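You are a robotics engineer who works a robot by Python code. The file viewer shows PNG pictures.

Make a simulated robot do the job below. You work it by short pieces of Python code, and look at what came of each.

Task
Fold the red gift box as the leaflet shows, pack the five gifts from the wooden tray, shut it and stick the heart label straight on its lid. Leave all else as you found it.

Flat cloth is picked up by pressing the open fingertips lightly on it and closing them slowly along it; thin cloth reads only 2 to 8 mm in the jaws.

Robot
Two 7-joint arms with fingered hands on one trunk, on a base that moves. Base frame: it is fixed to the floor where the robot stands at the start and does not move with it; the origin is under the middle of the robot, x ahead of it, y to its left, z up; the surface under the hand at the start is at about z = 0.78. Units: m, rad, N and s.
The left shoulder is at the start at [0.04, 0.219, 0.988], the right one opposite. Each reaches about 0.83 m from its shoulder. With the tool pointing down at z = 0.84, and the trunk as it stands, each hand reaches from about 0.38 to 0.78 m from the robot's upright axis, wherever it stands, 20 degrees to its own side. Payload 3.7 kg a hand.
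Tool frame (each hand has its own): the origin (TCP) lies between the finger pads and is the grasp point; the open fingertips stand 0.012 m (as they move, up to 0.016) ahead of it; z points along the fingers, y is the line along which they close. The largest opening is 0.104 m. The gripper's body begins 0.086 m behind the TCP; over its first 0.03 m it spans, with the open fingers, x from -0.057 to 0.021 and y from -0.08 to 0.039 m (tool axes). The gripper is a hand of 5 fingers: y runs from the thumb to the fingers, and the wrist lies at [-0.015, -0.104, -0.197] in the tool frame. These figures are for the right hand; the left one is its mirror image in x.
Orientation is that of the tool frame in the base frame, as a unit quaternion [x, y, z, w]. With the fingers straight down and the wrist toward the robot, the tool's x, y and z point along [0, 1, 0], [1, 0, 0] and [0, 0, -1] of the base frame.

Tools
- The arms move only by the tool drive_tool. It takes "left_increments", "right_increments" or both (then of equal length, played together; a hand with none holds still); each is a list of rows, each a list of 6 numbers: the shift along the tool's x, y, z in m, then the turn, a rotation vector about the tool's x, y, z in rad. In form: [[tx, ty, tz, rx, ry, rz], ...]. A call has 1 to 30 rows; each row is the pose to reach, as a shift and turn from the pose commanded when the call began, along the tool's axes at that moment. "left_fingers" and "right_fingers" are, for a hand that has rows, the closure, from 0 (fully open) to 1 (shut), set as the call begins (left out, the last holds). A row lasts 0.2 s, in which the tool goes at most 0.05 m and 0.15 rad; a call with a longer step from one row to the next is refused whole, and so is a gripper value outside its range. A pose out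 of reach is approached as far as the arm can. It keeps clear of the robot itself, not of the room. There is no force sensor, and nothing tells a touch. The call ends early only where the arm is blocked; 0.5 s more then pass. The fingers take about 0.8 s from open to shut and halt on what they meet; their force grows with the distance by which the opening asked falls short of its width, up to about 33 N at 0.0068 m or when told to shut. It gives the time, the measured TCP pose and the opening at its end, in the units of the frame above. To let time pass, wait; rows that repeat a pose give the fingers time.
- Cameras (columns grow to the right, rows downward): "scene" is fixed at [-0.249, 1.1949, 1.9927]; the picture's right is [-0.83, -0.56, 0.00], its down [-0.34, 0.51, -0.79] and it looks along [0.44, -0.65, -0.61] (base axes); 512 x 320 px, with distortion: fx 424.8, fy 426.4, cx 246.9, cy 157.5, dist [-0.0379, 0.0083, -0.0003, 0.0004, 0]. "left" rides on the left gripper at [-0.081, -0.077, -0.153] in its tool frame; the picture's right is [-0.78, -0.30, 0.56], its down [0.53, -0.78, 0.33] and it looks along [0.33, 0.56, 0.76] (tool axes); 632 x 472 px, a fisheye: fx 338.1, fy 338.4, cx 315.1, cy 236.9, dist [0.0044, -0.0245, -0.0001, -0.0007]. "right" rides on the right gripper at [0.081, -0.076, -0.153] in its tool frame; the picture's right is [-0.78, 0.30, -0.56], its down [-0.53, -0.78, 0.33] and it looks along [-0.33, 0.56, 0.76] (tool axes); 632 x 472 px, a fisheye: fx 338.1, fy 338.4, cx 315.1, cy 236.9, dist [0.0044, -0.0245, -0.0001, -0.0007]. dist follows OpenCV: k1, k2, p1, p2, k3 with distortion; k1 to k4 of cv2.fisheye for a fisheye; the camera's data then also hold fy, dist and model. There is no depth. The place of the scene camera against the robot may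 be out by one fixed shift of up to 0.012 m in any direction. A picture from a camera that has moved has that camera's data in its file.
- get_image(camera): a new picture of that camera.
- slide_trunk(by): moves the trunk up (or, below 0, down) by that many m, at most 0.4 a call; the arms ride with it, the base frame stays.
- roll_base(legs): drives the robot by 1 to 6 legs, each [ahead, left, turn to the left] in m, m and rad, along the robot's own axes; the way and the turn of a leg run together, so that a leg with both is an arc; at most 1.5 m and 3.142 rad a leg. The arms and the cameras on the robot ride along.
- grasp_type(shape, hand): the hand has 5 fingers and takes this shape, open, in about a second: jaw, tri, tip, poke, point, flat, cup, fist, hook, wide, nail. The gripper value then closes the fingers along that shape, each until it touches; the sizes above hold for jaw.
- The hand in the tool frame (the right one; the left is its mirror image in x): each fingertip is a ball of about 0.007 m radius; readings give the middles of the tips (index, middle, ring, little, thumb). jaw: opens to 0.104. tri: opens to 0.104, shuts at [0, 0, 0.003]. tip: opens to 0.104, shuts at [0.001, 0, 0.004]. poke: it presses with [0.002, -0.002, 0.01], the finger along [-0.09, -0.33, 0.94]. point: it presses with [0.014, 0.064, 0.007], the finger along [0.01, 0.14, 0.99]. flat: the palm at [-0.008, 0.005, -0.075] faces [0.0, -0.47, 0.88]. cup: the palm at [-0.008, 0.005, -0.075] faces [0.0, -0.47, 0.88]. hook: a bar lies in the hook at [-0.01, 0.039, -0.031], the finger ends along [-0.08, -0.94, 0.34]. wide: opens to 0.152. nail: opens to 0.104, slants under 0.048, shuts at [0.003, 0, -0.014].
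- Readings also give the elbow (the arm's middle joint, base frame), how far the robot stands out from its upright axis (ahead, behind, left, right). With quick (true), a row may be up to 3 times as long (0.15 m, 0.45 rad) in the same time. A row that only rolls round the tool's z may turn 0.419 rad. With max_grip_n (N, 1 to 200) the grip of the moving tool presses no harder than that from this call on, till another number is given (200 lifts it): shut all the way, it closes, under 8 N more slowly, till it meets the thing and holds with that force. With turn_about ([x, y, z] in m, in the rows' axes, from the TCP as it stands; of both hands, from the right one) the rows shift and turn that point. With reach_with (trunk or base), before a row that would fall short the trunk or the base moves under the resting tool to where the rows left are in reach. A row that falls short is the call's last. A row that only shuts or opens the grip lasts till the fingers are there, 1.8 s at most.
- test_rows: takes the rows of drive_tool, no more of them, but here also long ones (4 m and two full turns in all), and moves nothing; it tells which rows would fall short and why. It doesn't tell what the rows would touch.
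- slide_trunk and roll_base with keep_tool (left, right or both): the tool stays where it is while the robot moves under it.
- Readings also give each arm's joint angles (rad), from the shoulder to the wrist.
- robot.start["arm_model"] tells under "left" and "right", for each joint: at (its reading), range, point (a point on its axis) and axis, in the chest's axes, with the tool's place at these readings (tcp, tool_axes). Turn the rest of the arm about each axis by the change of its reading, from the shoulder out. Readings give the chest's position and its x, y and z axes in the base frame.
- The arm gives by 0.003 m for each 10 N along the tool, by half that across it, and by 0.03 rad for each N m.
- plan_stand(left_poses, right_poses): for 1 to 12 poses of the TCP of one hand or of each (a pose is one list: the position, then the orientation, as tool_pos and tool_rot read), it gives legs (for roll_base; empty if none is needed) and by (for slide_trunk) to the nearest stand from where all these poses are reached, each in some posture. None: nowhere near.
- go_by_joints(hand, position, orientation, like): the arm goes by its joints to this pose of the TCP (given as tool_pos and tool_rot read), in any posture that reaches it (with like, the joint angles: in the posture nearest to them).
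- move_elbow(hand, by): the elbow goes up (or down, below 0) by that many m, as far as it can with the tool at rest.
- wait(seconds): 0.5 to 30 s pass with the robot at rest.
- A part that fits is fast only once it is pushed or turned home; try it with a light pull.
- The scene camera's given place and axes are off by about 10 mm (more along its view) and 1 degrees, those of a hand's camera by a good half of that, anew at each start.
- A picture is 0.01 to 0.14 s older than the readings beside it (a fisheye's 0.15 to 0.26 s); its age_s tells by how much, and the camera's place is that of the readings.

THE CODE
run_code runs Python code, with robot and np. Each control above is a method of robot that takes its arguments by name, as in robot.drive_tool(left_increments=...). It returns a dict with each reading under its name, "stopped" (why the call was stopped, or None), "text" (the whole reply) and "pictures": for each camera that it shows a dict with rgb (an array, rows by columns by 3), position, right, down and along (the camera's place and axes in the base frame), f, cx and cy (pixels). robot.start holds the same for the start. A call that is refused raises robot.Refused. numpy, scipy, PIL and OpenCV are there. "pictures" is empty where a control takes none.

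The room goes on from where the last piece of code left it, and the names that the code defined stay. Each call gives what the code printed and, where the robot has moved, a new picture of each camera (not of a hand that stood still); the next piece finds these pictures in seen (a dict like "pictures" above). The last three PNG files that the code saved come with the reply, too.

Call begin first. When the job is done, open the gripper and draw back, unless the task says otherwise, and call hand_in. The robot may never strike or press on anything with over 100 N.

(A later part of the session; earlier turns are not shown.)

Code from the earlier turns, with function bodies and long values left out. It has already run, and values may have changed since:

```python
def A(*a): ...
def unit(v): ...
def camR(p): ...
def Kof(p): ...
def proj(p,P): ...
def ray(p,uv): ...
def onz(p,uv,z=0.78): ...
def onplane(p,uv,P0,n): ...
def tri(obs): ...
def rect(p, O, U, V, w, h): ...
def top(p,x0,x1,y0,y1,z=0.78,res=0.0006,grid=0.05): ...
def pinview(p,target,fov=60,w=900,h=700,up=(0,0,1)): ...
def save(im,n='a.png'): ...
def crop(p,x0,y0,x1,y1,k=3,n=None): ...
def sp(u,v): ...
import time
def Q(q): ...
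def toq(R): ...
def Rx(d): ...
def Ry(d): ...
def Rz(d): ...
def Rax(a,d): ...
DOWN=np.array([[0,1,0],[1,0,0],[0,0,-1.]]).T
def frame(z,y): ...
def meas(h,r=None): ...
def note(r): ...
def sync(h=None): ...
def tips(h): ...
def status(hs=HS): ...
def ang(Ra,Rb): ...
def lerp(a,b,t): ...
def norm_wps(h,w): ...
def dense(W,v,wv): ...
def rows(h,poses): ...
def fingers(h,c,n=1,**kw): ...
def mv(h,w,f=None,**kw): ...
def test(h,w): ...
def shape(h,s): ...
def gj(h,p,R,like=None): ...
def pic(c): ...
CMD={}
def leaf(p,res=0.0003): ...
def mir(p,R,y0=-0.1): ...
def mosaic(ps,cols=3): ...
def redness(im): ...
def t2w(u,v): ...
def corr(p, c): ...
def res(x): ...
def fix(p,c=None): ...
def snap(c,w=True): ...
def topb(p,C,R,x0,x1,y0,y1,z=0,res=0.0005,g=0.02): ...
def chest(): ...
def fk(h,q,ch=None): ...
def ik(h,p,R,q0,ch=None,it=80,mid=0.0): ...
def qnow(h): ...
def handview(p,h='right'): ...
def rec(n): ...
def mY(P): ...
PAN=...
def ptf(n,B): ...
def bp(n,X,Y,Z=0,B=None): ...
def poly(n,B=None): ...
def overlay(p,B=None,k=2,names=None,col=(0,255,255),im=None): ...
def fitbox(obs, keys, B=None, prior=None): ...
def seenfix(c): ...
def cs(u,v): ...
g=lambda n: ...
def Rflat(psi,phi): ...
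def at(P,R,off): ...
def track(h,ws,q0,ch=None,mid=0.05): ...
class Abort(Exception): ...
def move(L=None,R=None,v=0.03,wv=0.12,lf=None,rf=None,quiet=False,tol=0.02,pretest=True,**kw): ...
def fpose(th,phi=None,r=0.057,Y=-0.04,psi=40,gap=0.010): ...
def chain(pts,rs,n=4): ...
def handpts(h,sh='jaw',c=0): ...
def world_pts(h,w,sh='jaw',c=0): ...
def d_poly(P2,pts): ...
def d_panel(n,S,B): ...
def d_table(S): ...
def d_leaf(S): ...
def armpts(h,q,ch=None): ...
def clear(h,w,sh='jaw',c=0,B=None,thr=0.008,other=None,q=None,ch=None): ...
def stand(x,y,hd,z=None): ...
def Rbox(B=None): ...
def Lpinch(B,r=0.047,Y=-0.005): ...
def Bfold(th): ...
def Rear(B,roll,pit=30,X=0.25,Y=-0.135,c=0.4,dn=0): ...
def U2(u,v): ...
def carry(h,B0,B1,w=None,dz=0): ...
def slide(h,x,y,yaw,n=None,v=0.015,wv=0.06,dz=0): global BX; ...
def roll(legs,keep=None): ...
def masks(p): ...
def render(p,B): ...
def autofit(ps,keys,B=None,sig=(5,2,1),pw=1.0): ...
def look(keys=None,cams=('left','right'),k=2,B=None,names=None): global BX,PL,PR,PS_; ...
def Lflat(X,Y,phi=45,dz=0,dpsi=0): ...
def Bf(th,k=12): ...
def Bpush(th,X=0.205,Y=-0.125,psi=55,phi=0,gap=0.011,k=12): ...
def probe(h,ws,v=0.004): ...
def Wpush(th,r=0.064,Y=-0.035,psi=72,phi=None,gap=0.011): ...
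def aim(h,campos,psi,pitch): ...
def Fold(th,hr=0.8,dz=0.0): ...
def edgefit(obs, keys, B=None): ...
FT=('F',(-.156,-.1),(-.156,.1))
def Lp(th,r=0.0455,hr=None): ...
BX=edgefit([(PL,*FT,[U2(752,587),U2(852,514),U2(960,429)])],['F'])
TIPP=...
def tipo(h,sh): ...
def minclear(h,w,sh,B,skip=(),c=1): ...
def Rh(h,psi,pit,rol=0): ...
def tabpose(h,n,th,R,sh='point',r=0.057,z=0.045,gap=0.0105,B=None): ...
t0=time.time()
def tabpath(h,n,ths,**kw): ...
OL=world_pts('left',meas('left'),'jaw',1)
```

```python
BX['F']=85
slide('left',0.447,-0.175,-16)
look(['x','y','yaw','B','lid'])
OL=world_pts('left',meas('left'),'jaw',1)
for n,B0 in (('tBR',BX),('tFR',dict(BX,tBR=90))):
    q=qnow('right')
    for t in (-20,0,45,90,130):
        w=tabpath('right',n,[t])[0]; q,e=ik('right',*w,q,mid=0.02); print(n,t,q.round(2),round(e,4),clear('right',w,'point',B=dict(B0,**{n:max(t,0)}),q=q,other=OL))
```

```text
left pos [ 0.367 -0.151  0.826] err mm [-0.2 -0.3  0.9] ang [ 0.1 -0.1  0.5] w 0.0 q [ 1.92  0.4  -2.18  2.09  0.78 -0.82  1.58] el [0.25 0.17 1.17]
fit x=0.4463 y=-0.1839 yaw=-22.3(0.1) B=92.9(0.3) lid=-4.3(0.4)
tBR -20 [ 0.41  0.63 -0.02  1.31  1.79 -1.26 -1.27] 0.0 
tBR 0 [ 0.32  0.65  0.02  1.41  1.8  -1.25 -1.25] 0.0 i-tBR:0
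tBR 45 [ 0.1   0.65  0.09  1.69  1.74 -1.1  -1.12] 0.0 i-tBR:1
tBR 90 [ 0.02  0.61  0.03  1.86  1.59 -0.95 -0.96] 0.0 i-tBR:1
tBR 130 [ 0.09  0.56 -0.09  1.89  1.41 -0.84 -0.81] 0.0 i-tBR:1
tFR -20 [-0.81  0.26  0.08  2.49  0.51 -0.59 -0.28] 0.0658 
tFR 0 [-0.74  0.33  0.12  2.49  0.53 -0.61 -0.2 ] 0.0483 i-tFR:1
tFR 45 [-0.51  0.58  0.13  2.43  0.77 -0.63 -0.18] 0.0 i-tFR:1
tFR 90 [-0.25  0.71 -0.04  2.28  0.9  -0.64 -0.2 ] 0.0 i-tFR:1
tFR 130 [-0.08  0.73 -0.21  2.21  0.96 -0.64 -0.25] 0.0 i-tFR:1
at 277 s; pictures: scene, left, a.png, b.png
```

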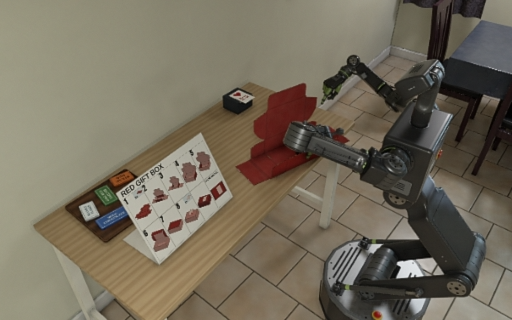

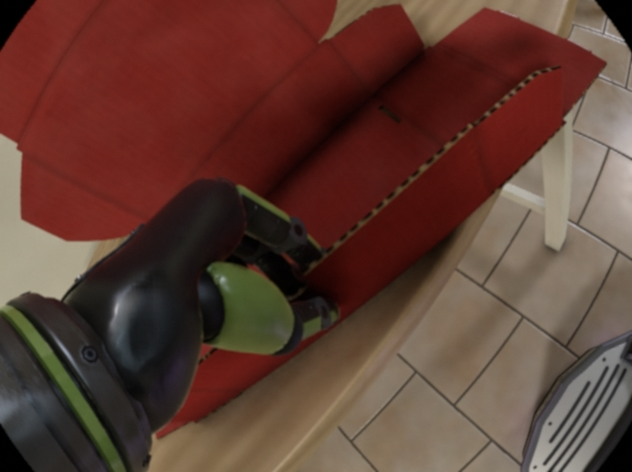

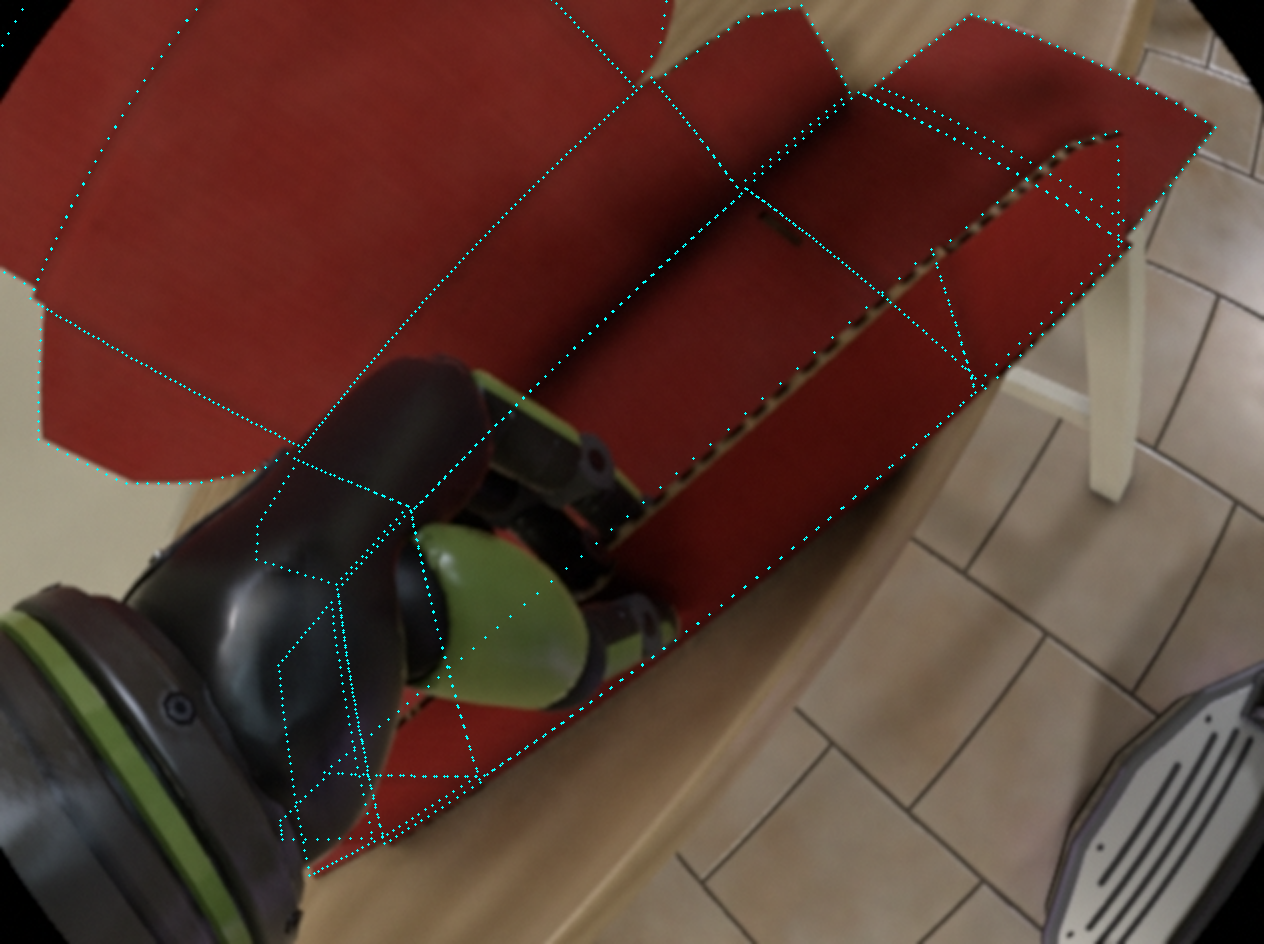

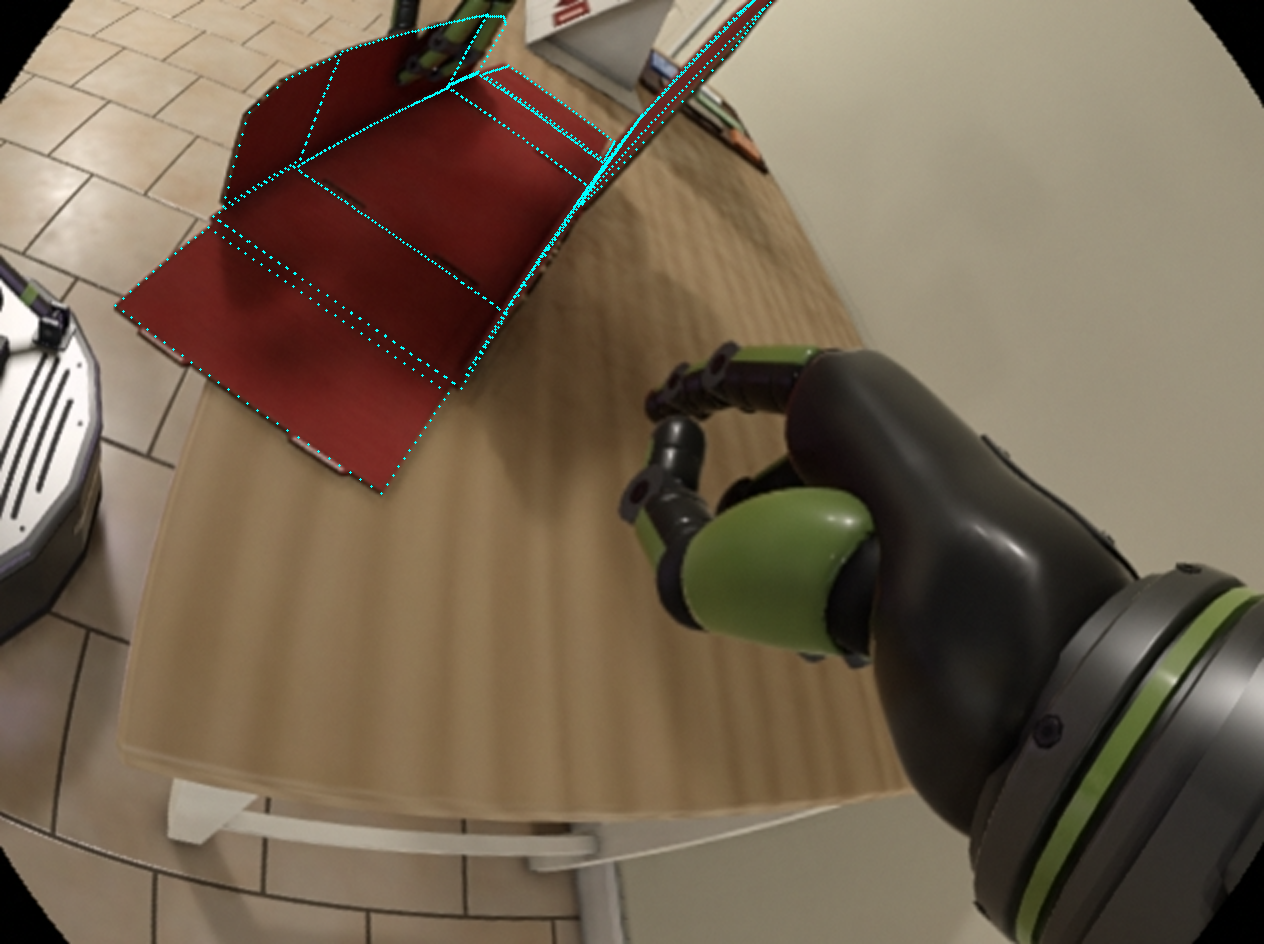

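```python
move(L=[(CMD['left'][0]+A(0,0,-0.004),None)],v=0.004)
w=tabpath('right','tBR',[-25])[0]
move(R=[(w[0]+A(0,0,0.04)-w[1][:,2]*0.04,w[1]),w],v=0.025); print(clear('right',meas('right'),'point',q=qnow('right'),thr=0.03))
move(R=tabpath('right','tBR',range(-10,91,10)),v=0.012)
look(['x','y','yaw','B','lid'],B=dict(BX,tBR=90))
```

```text
left pos [ 0.3682 -0.1513  0.8257] err mm [ 1.  -0.6  4.6] ang [-0.  -0.3  0.3] w 0.0 q [ 1.92  0.4  -2.18  2.09  0.78 -0.82  1.58] el [0.25 0.17 1.17]
right pos [ 0.472  -0.4331  0.7909] err mm [1.  0.7 1.2] ang [-0.1 -0.   0. ] w 0.0 q [ 0.43  0.62 -0.02  1.3   1.76 -1.27 -1.26] el [ 0.1  -0.56  0.85]
i-tBR:25 t-tBR:21
right pos [ 0.3943 -0.3706  0.7929] err mm [  2.6 -11.5   8. ] ang [ 2.  -1.  -1.7] w 0.0959 q [ 0.01  0.6   0.07  1.86  1.62 -0.95 -0.97] el [-0.01 -0.55  0.82]
fit x=0.4284 y=-0.1596 yaw=-19.0(0.0) B=120.9(0.3) lid=-49.6(0.4)
at 284 s; pictures: scene, right, left, a.png, b.png
```

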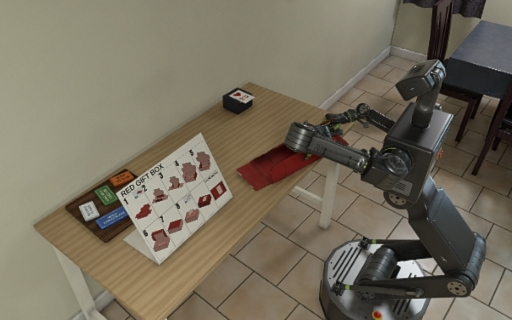

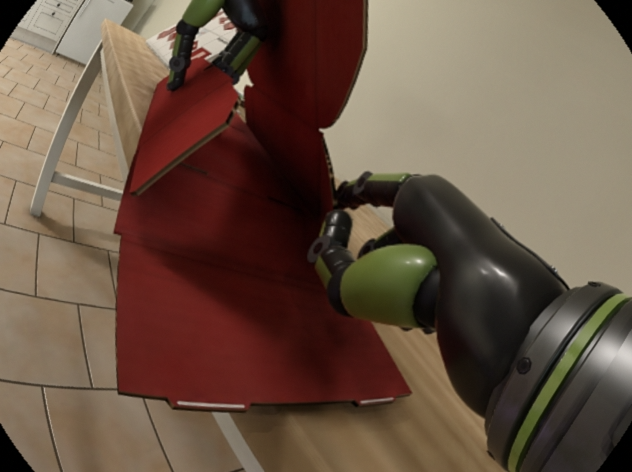

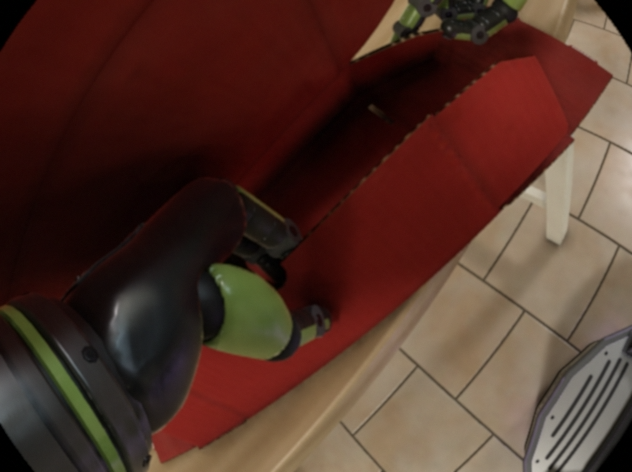

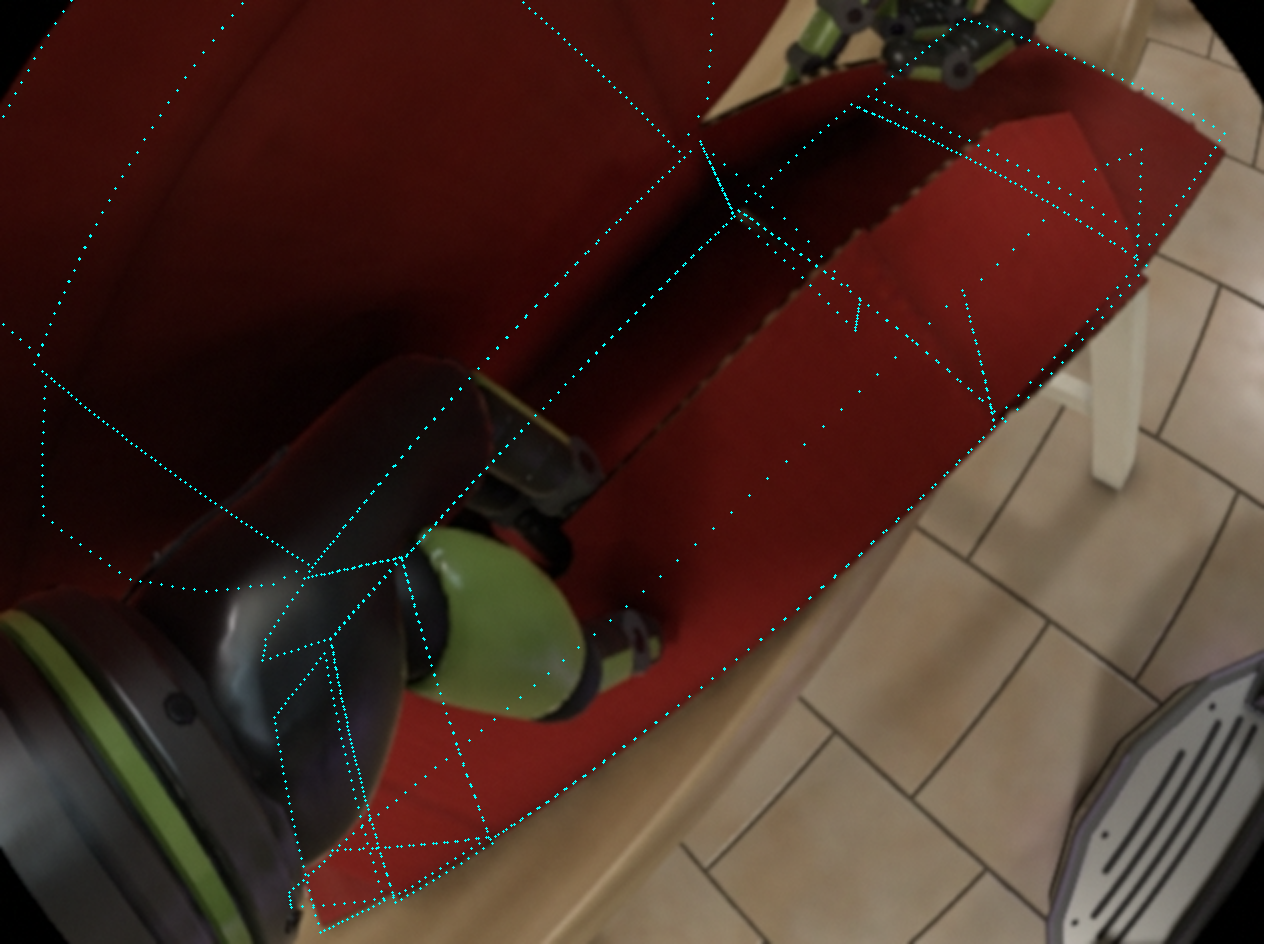

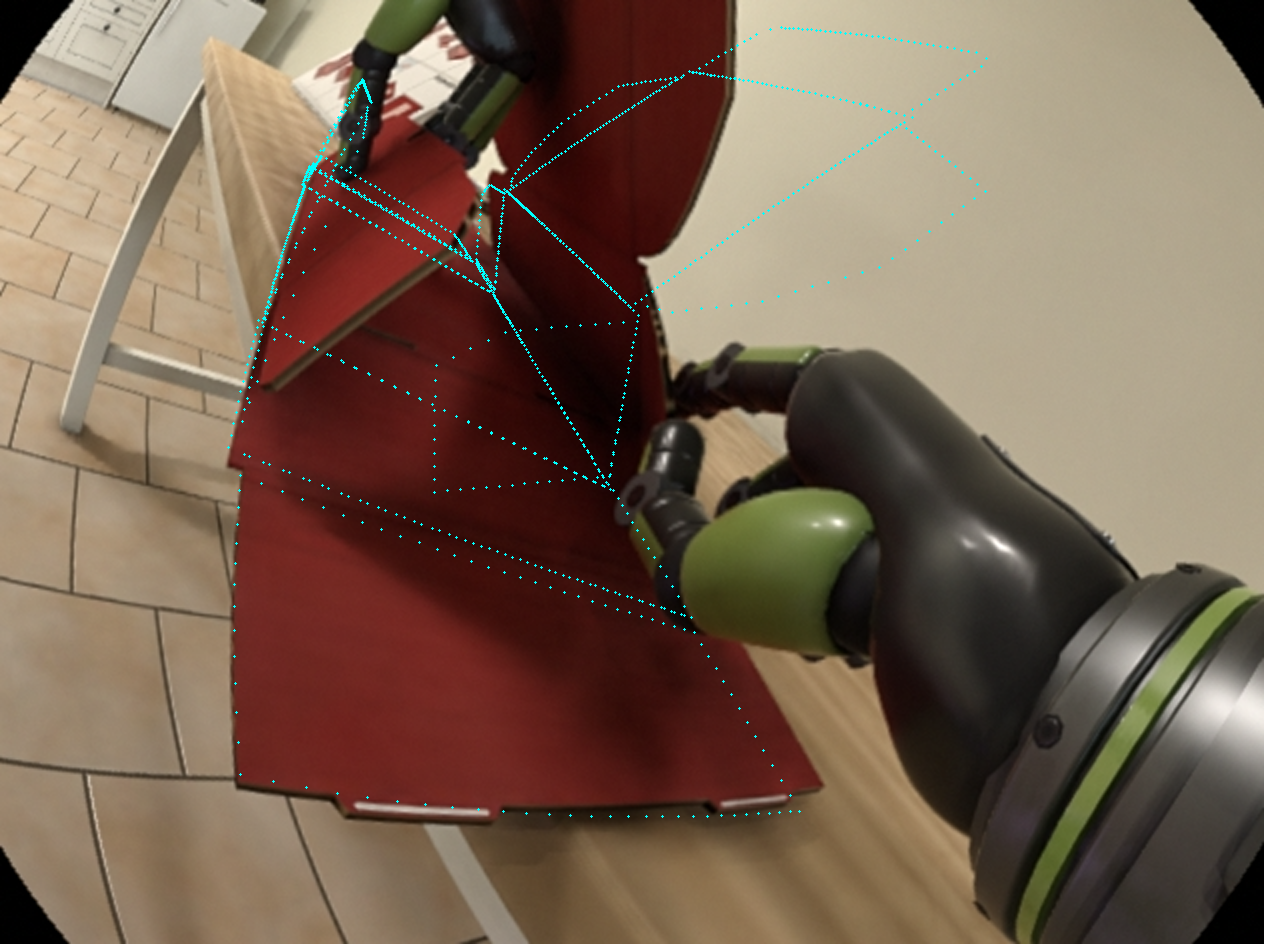

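```python
d=Rz(-22)@A(0,-1,0)
p,R=CMD['right']
move(R=[(p+d*0.02+A(0,0,0.003),R),(p+d*0.07+A(0,0,0.015),R)],v=0.01)
status(['left'])
look(['x','y','yaw','F','B','lid','tBR'],B=dict(BX,B=110,lid=-5,tBR=10,F=130,x=0.43,y=-0.165,yaw=-20),cams=('left','right','scene'))
```

```text
right pos [ 0.3655 -0.4234  0.7998] err mm [-0.   0.6 -0.1] ang [-0.  -0.2 -0. ] w 0.0958 q [-0.08  0.68  0.22  1.86  1.76 -1.06 -1.05] el [-0.03 -0.58  0.83]
left pos [ 0.367  -0.1524  0.8235] err mm [-0.2 -1.7  2.4] ang [ 0.3 -0.2 -0.5] w 0.0 q [ 1.92  0.4  -2.18  2.09  0.78 -0.81  1.57] el [0.25 0.17 1.17]
fit x=0.4314 y=-0.1811 yaw=-28.6(0.0) F=164.2(1.5) B=102.6(0.2) lid=3.3(0.4) tBR=14.4(0.4)
at 287 s; pictures: scene, right, left, a.png, b.png, c.png
```

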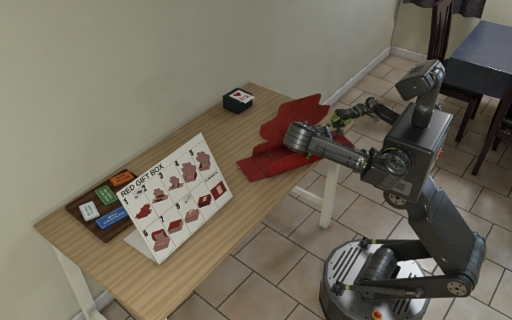

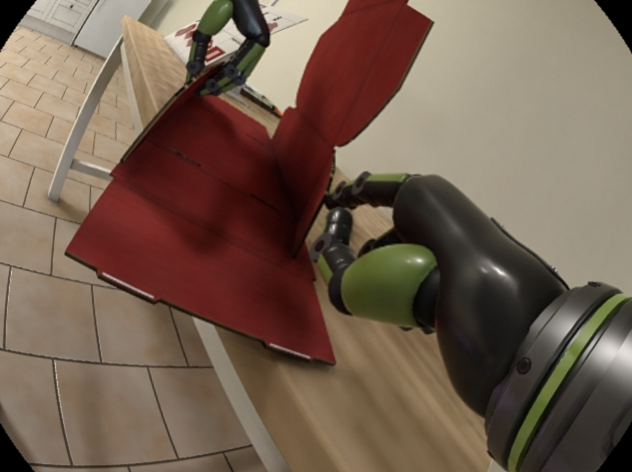

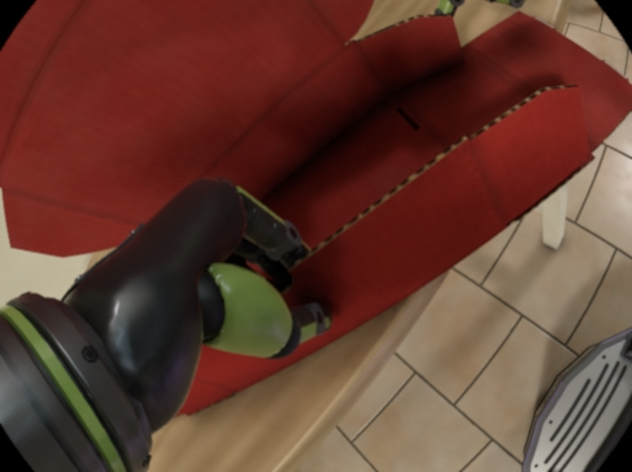

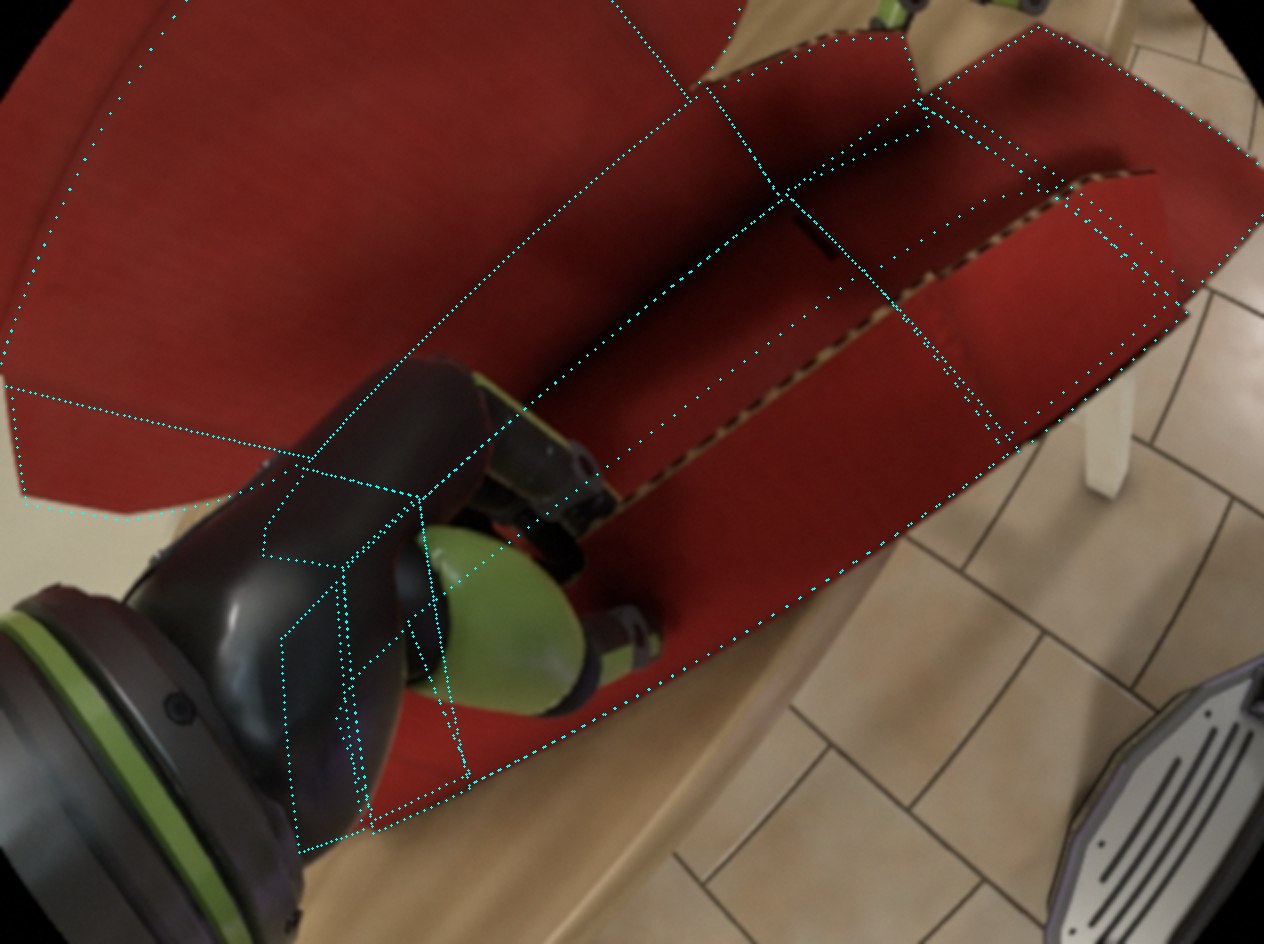

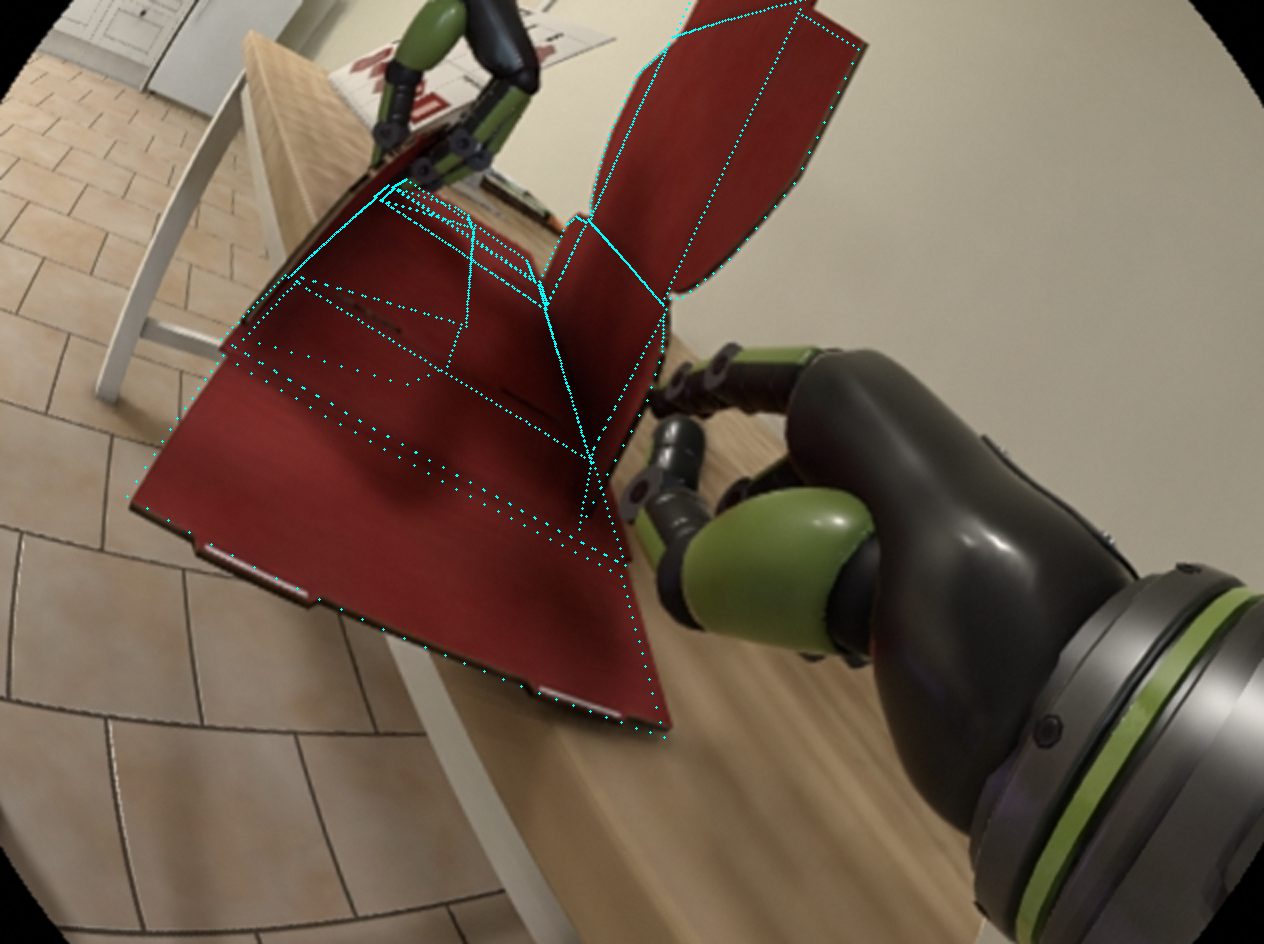

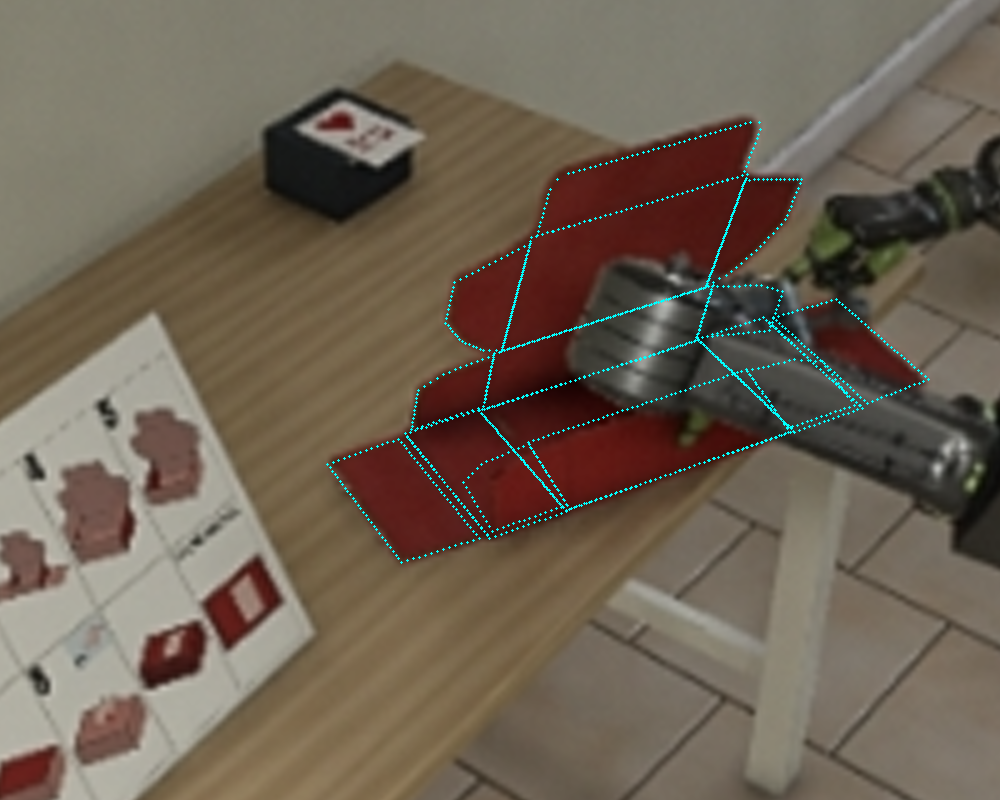

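```python
p,R=CMD['right']
move(R=[(p+Rz(-28)@A(0.012,-0.05,0.01),R),(p+Rz(-28)@A(0.0,-0.10,0.09),R)],v=0.02)
move(L=[(CMD['left'][0]+A(0,0,0.004),None)],v=0.004,quiet=True)
fingers('left',0.5,n=3,quiet=True)
move(L=[(CMD['left'][0]+A(0,0,0.08),None)],v=0.02)
look(['x','y','yaw','F','B','lid','tBR'],B=dict(BX,F=100),cams=('left','right','scene'))
```

```text
right pos [ 0.3179 -0.5117  0.8896] err mm [-0.7  0.6 -0.3] ang [-0.1 -0.3 -0. ] w 0.0959 q [-0.21  0.84  0.61  1.87  1.98 -1.28 -0.98] el [-0.05 -0.62  0.88]
left pos [ 0.3665 -0.1513  0.9052] err mm [-0.7 -0.6  0.1] ang [-0.   0.1  0. ] w 0.0517 q [ 2.14  0.44 -2.12  2.11  1.1  -0.78  1.41] el [0.22 0.18 1.23]
fit x=0.4408 y=-0.1834 yaw=-26.2(0.1) F=90.8(1.7) B=95.1(0.3) lid=3.2(0.5) tBR=8.6(0.6)
at 294 s; pictures: scene, right, left, a.png, b.png, c.png
```

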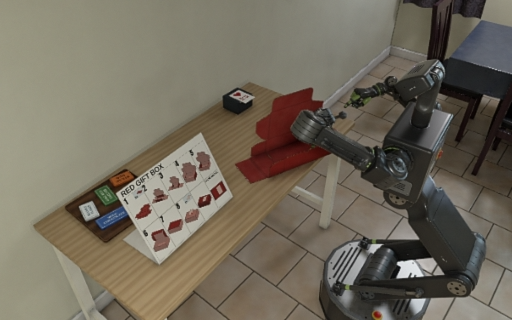

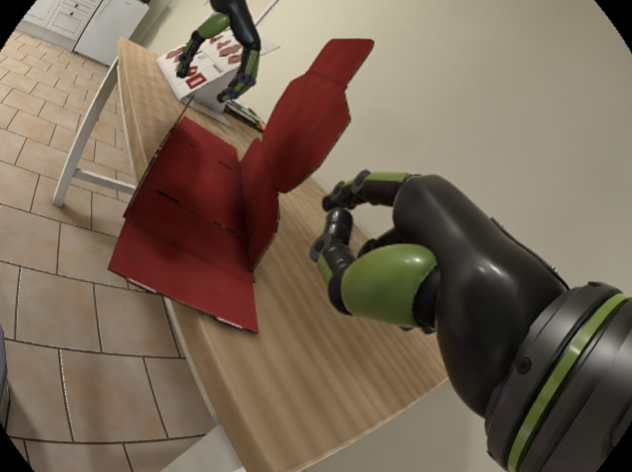

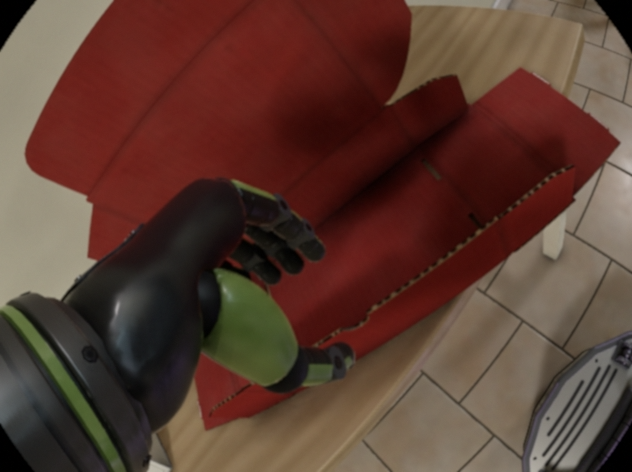

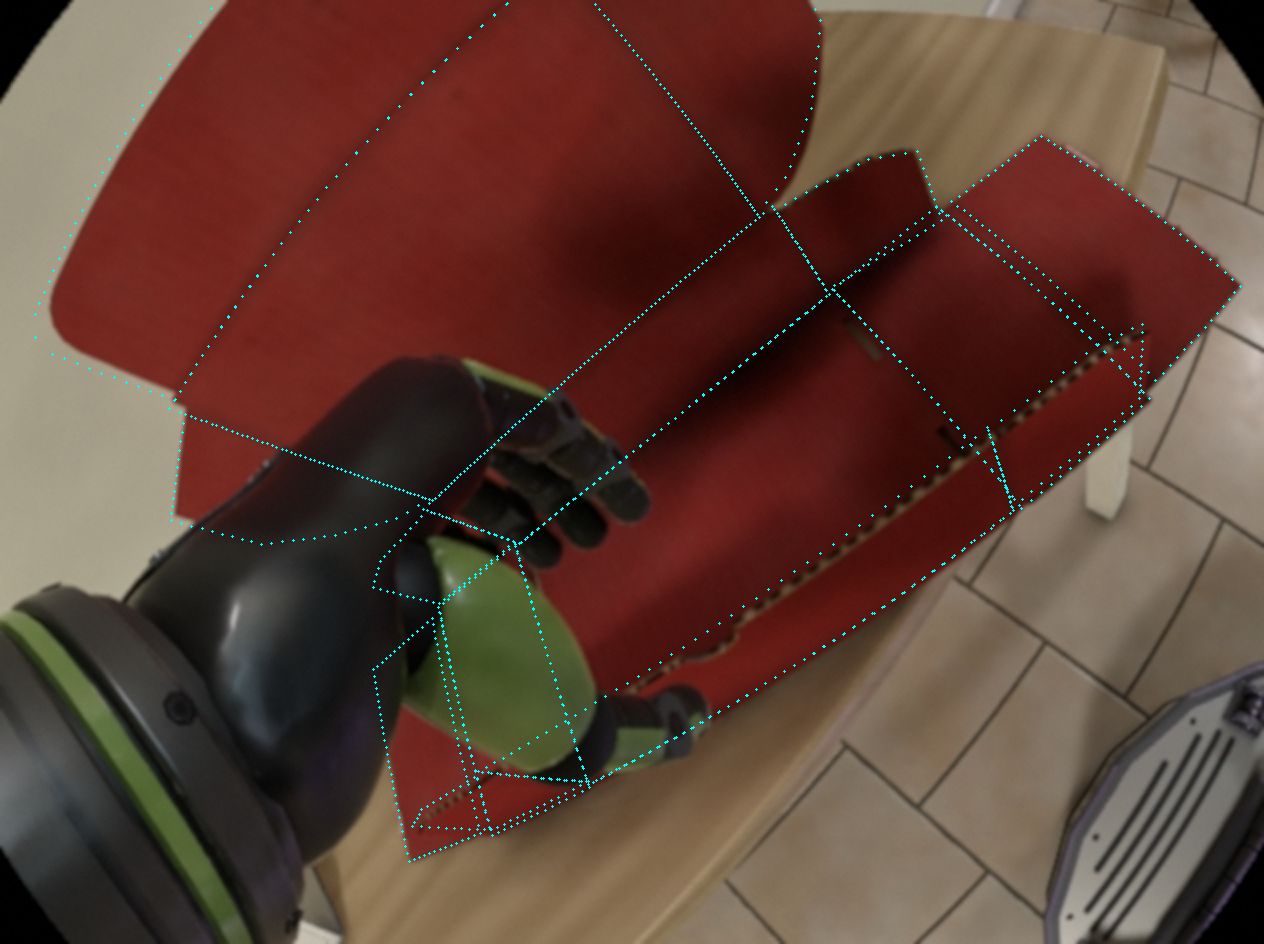

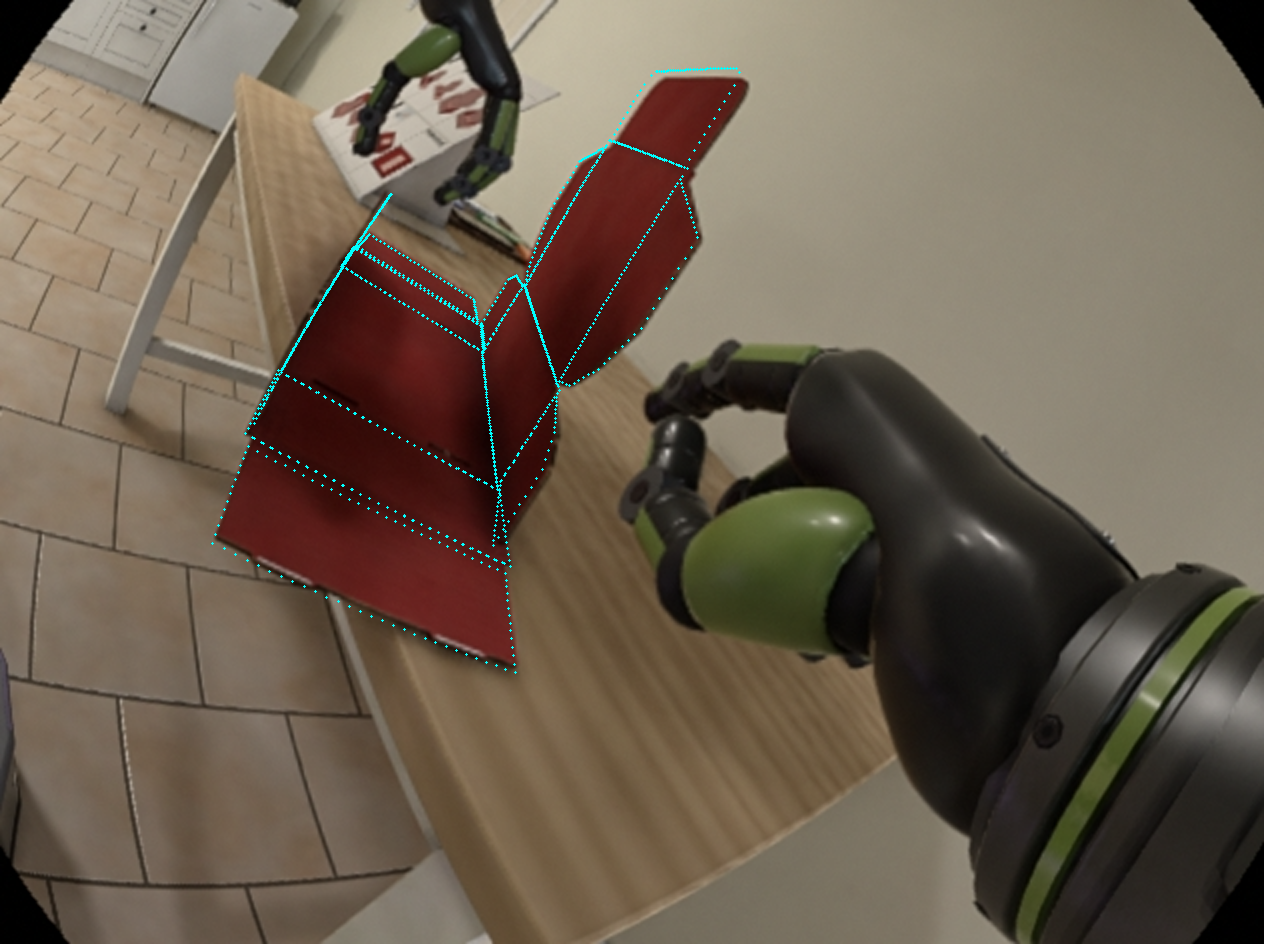

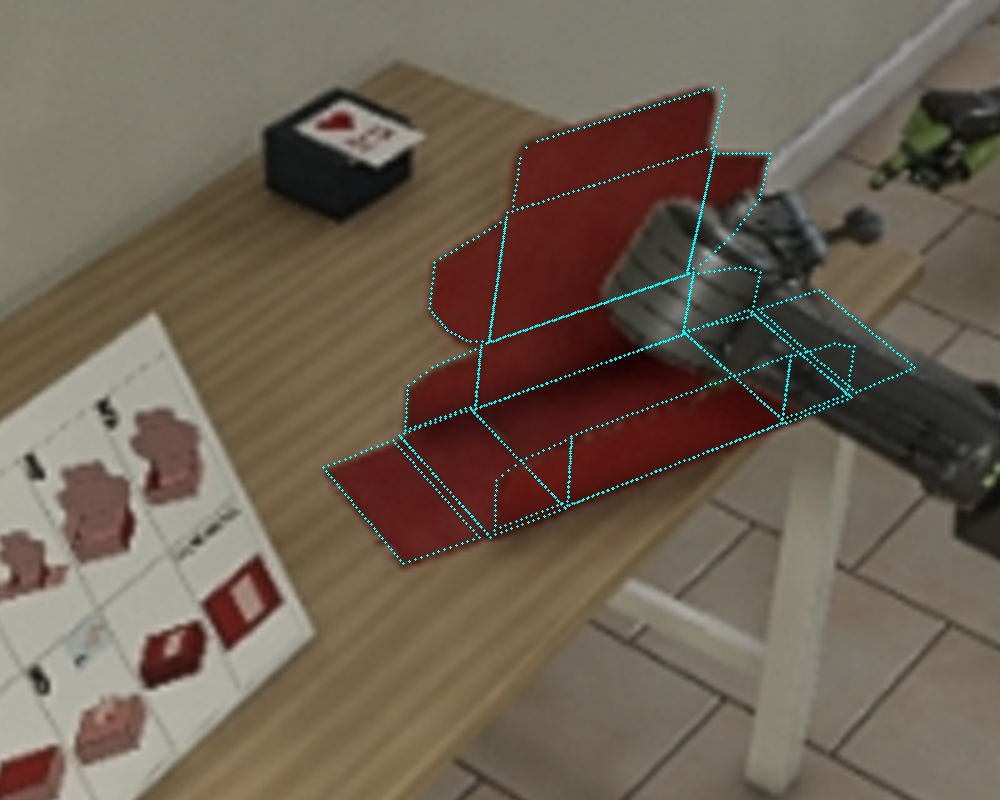

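```python
BX.update(F=89,flap=-7)
fingers('left',1.0,quiet=True,max_grip_n=20)
def Lhold(X,Y,dz=0,h='left',pit=0,dpsi=0): return (bp('base',X,Y,0.0148+dz),Rz(BX['yaw']+dpsi)@Ry(-pit)@DOWN)
for X in (0.034,0.036,0.038): print(X,clear('left',Lhold(X,-0.005),'jaw',1,B=dict(BX,B=88),thr=0.006))
move(L=[Lhold(0.01,-0.005,0.10),Lhold(0.015,-0.005,0.03),Lhold(0.036,-0.005,0.004)],v=0.015)
probe('left',[Lhold(0.036,-0.005,d) for d in (0,-0.003,-0.006)])
look(['x','y','yaw','B','lid','tBR'],B=dict(BX,B=89))
```

```text
0.034 i-base:1 i-TABLE:3 m-base:1 m-B:4 m-TABLE:3 r-base:4 t-base:4
0.036 i-base:1 i-lid:6 i-TABLE:3 m-base:1 m-B:2 m-lid:5 m-TABLE:3 r-base:4 t-base:4
0.038 i-base:1 i-lid:4 i-TABLE:3 m-base:1 m-B:0 m-lid:3 m-TABLE:3 r-base:4 t-base:4 palm-lid:5
left pos [ 0.472  -0.205   0.7966] err mm [ 1.2 -1.2 -1.2] ang [0.1 0.1 0.1] w 0.0001 q [ 1.71  0.2  -2.03  1.52  1.08 -0.78  1.19] el [0.28 0.11 1.11]
[ 0.4708 -0.2038  0.7938] err [ 0.8 -0.5  0.4] [0.  0.  0.1] tipz [0.7899 0.7904 0.7924 0.8064 0.7937]
[ 0.4708 -0.2038  0.7908] err [ 1.  -0.7  3.2] [-0.1 -0.2  0.3] tipz [0.7897 0.7902 0.7922 0.8062 0.7926]
[ 0.4708 -0.2038  0.7878] err [ 1.2 -0.9  6. ] [-0.3 -0.4  0.2] tipz [0.7895 0.79   0.792  0.806  0.7924]
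fit x=0.4456 y=-0.1831 yaw=-27.3(0.1) B=90.9(0.2) lid=-2.6(0.3) tBR=4.3(0.4)
at 302 s; pictures: scene, left, a.png, b.png
```

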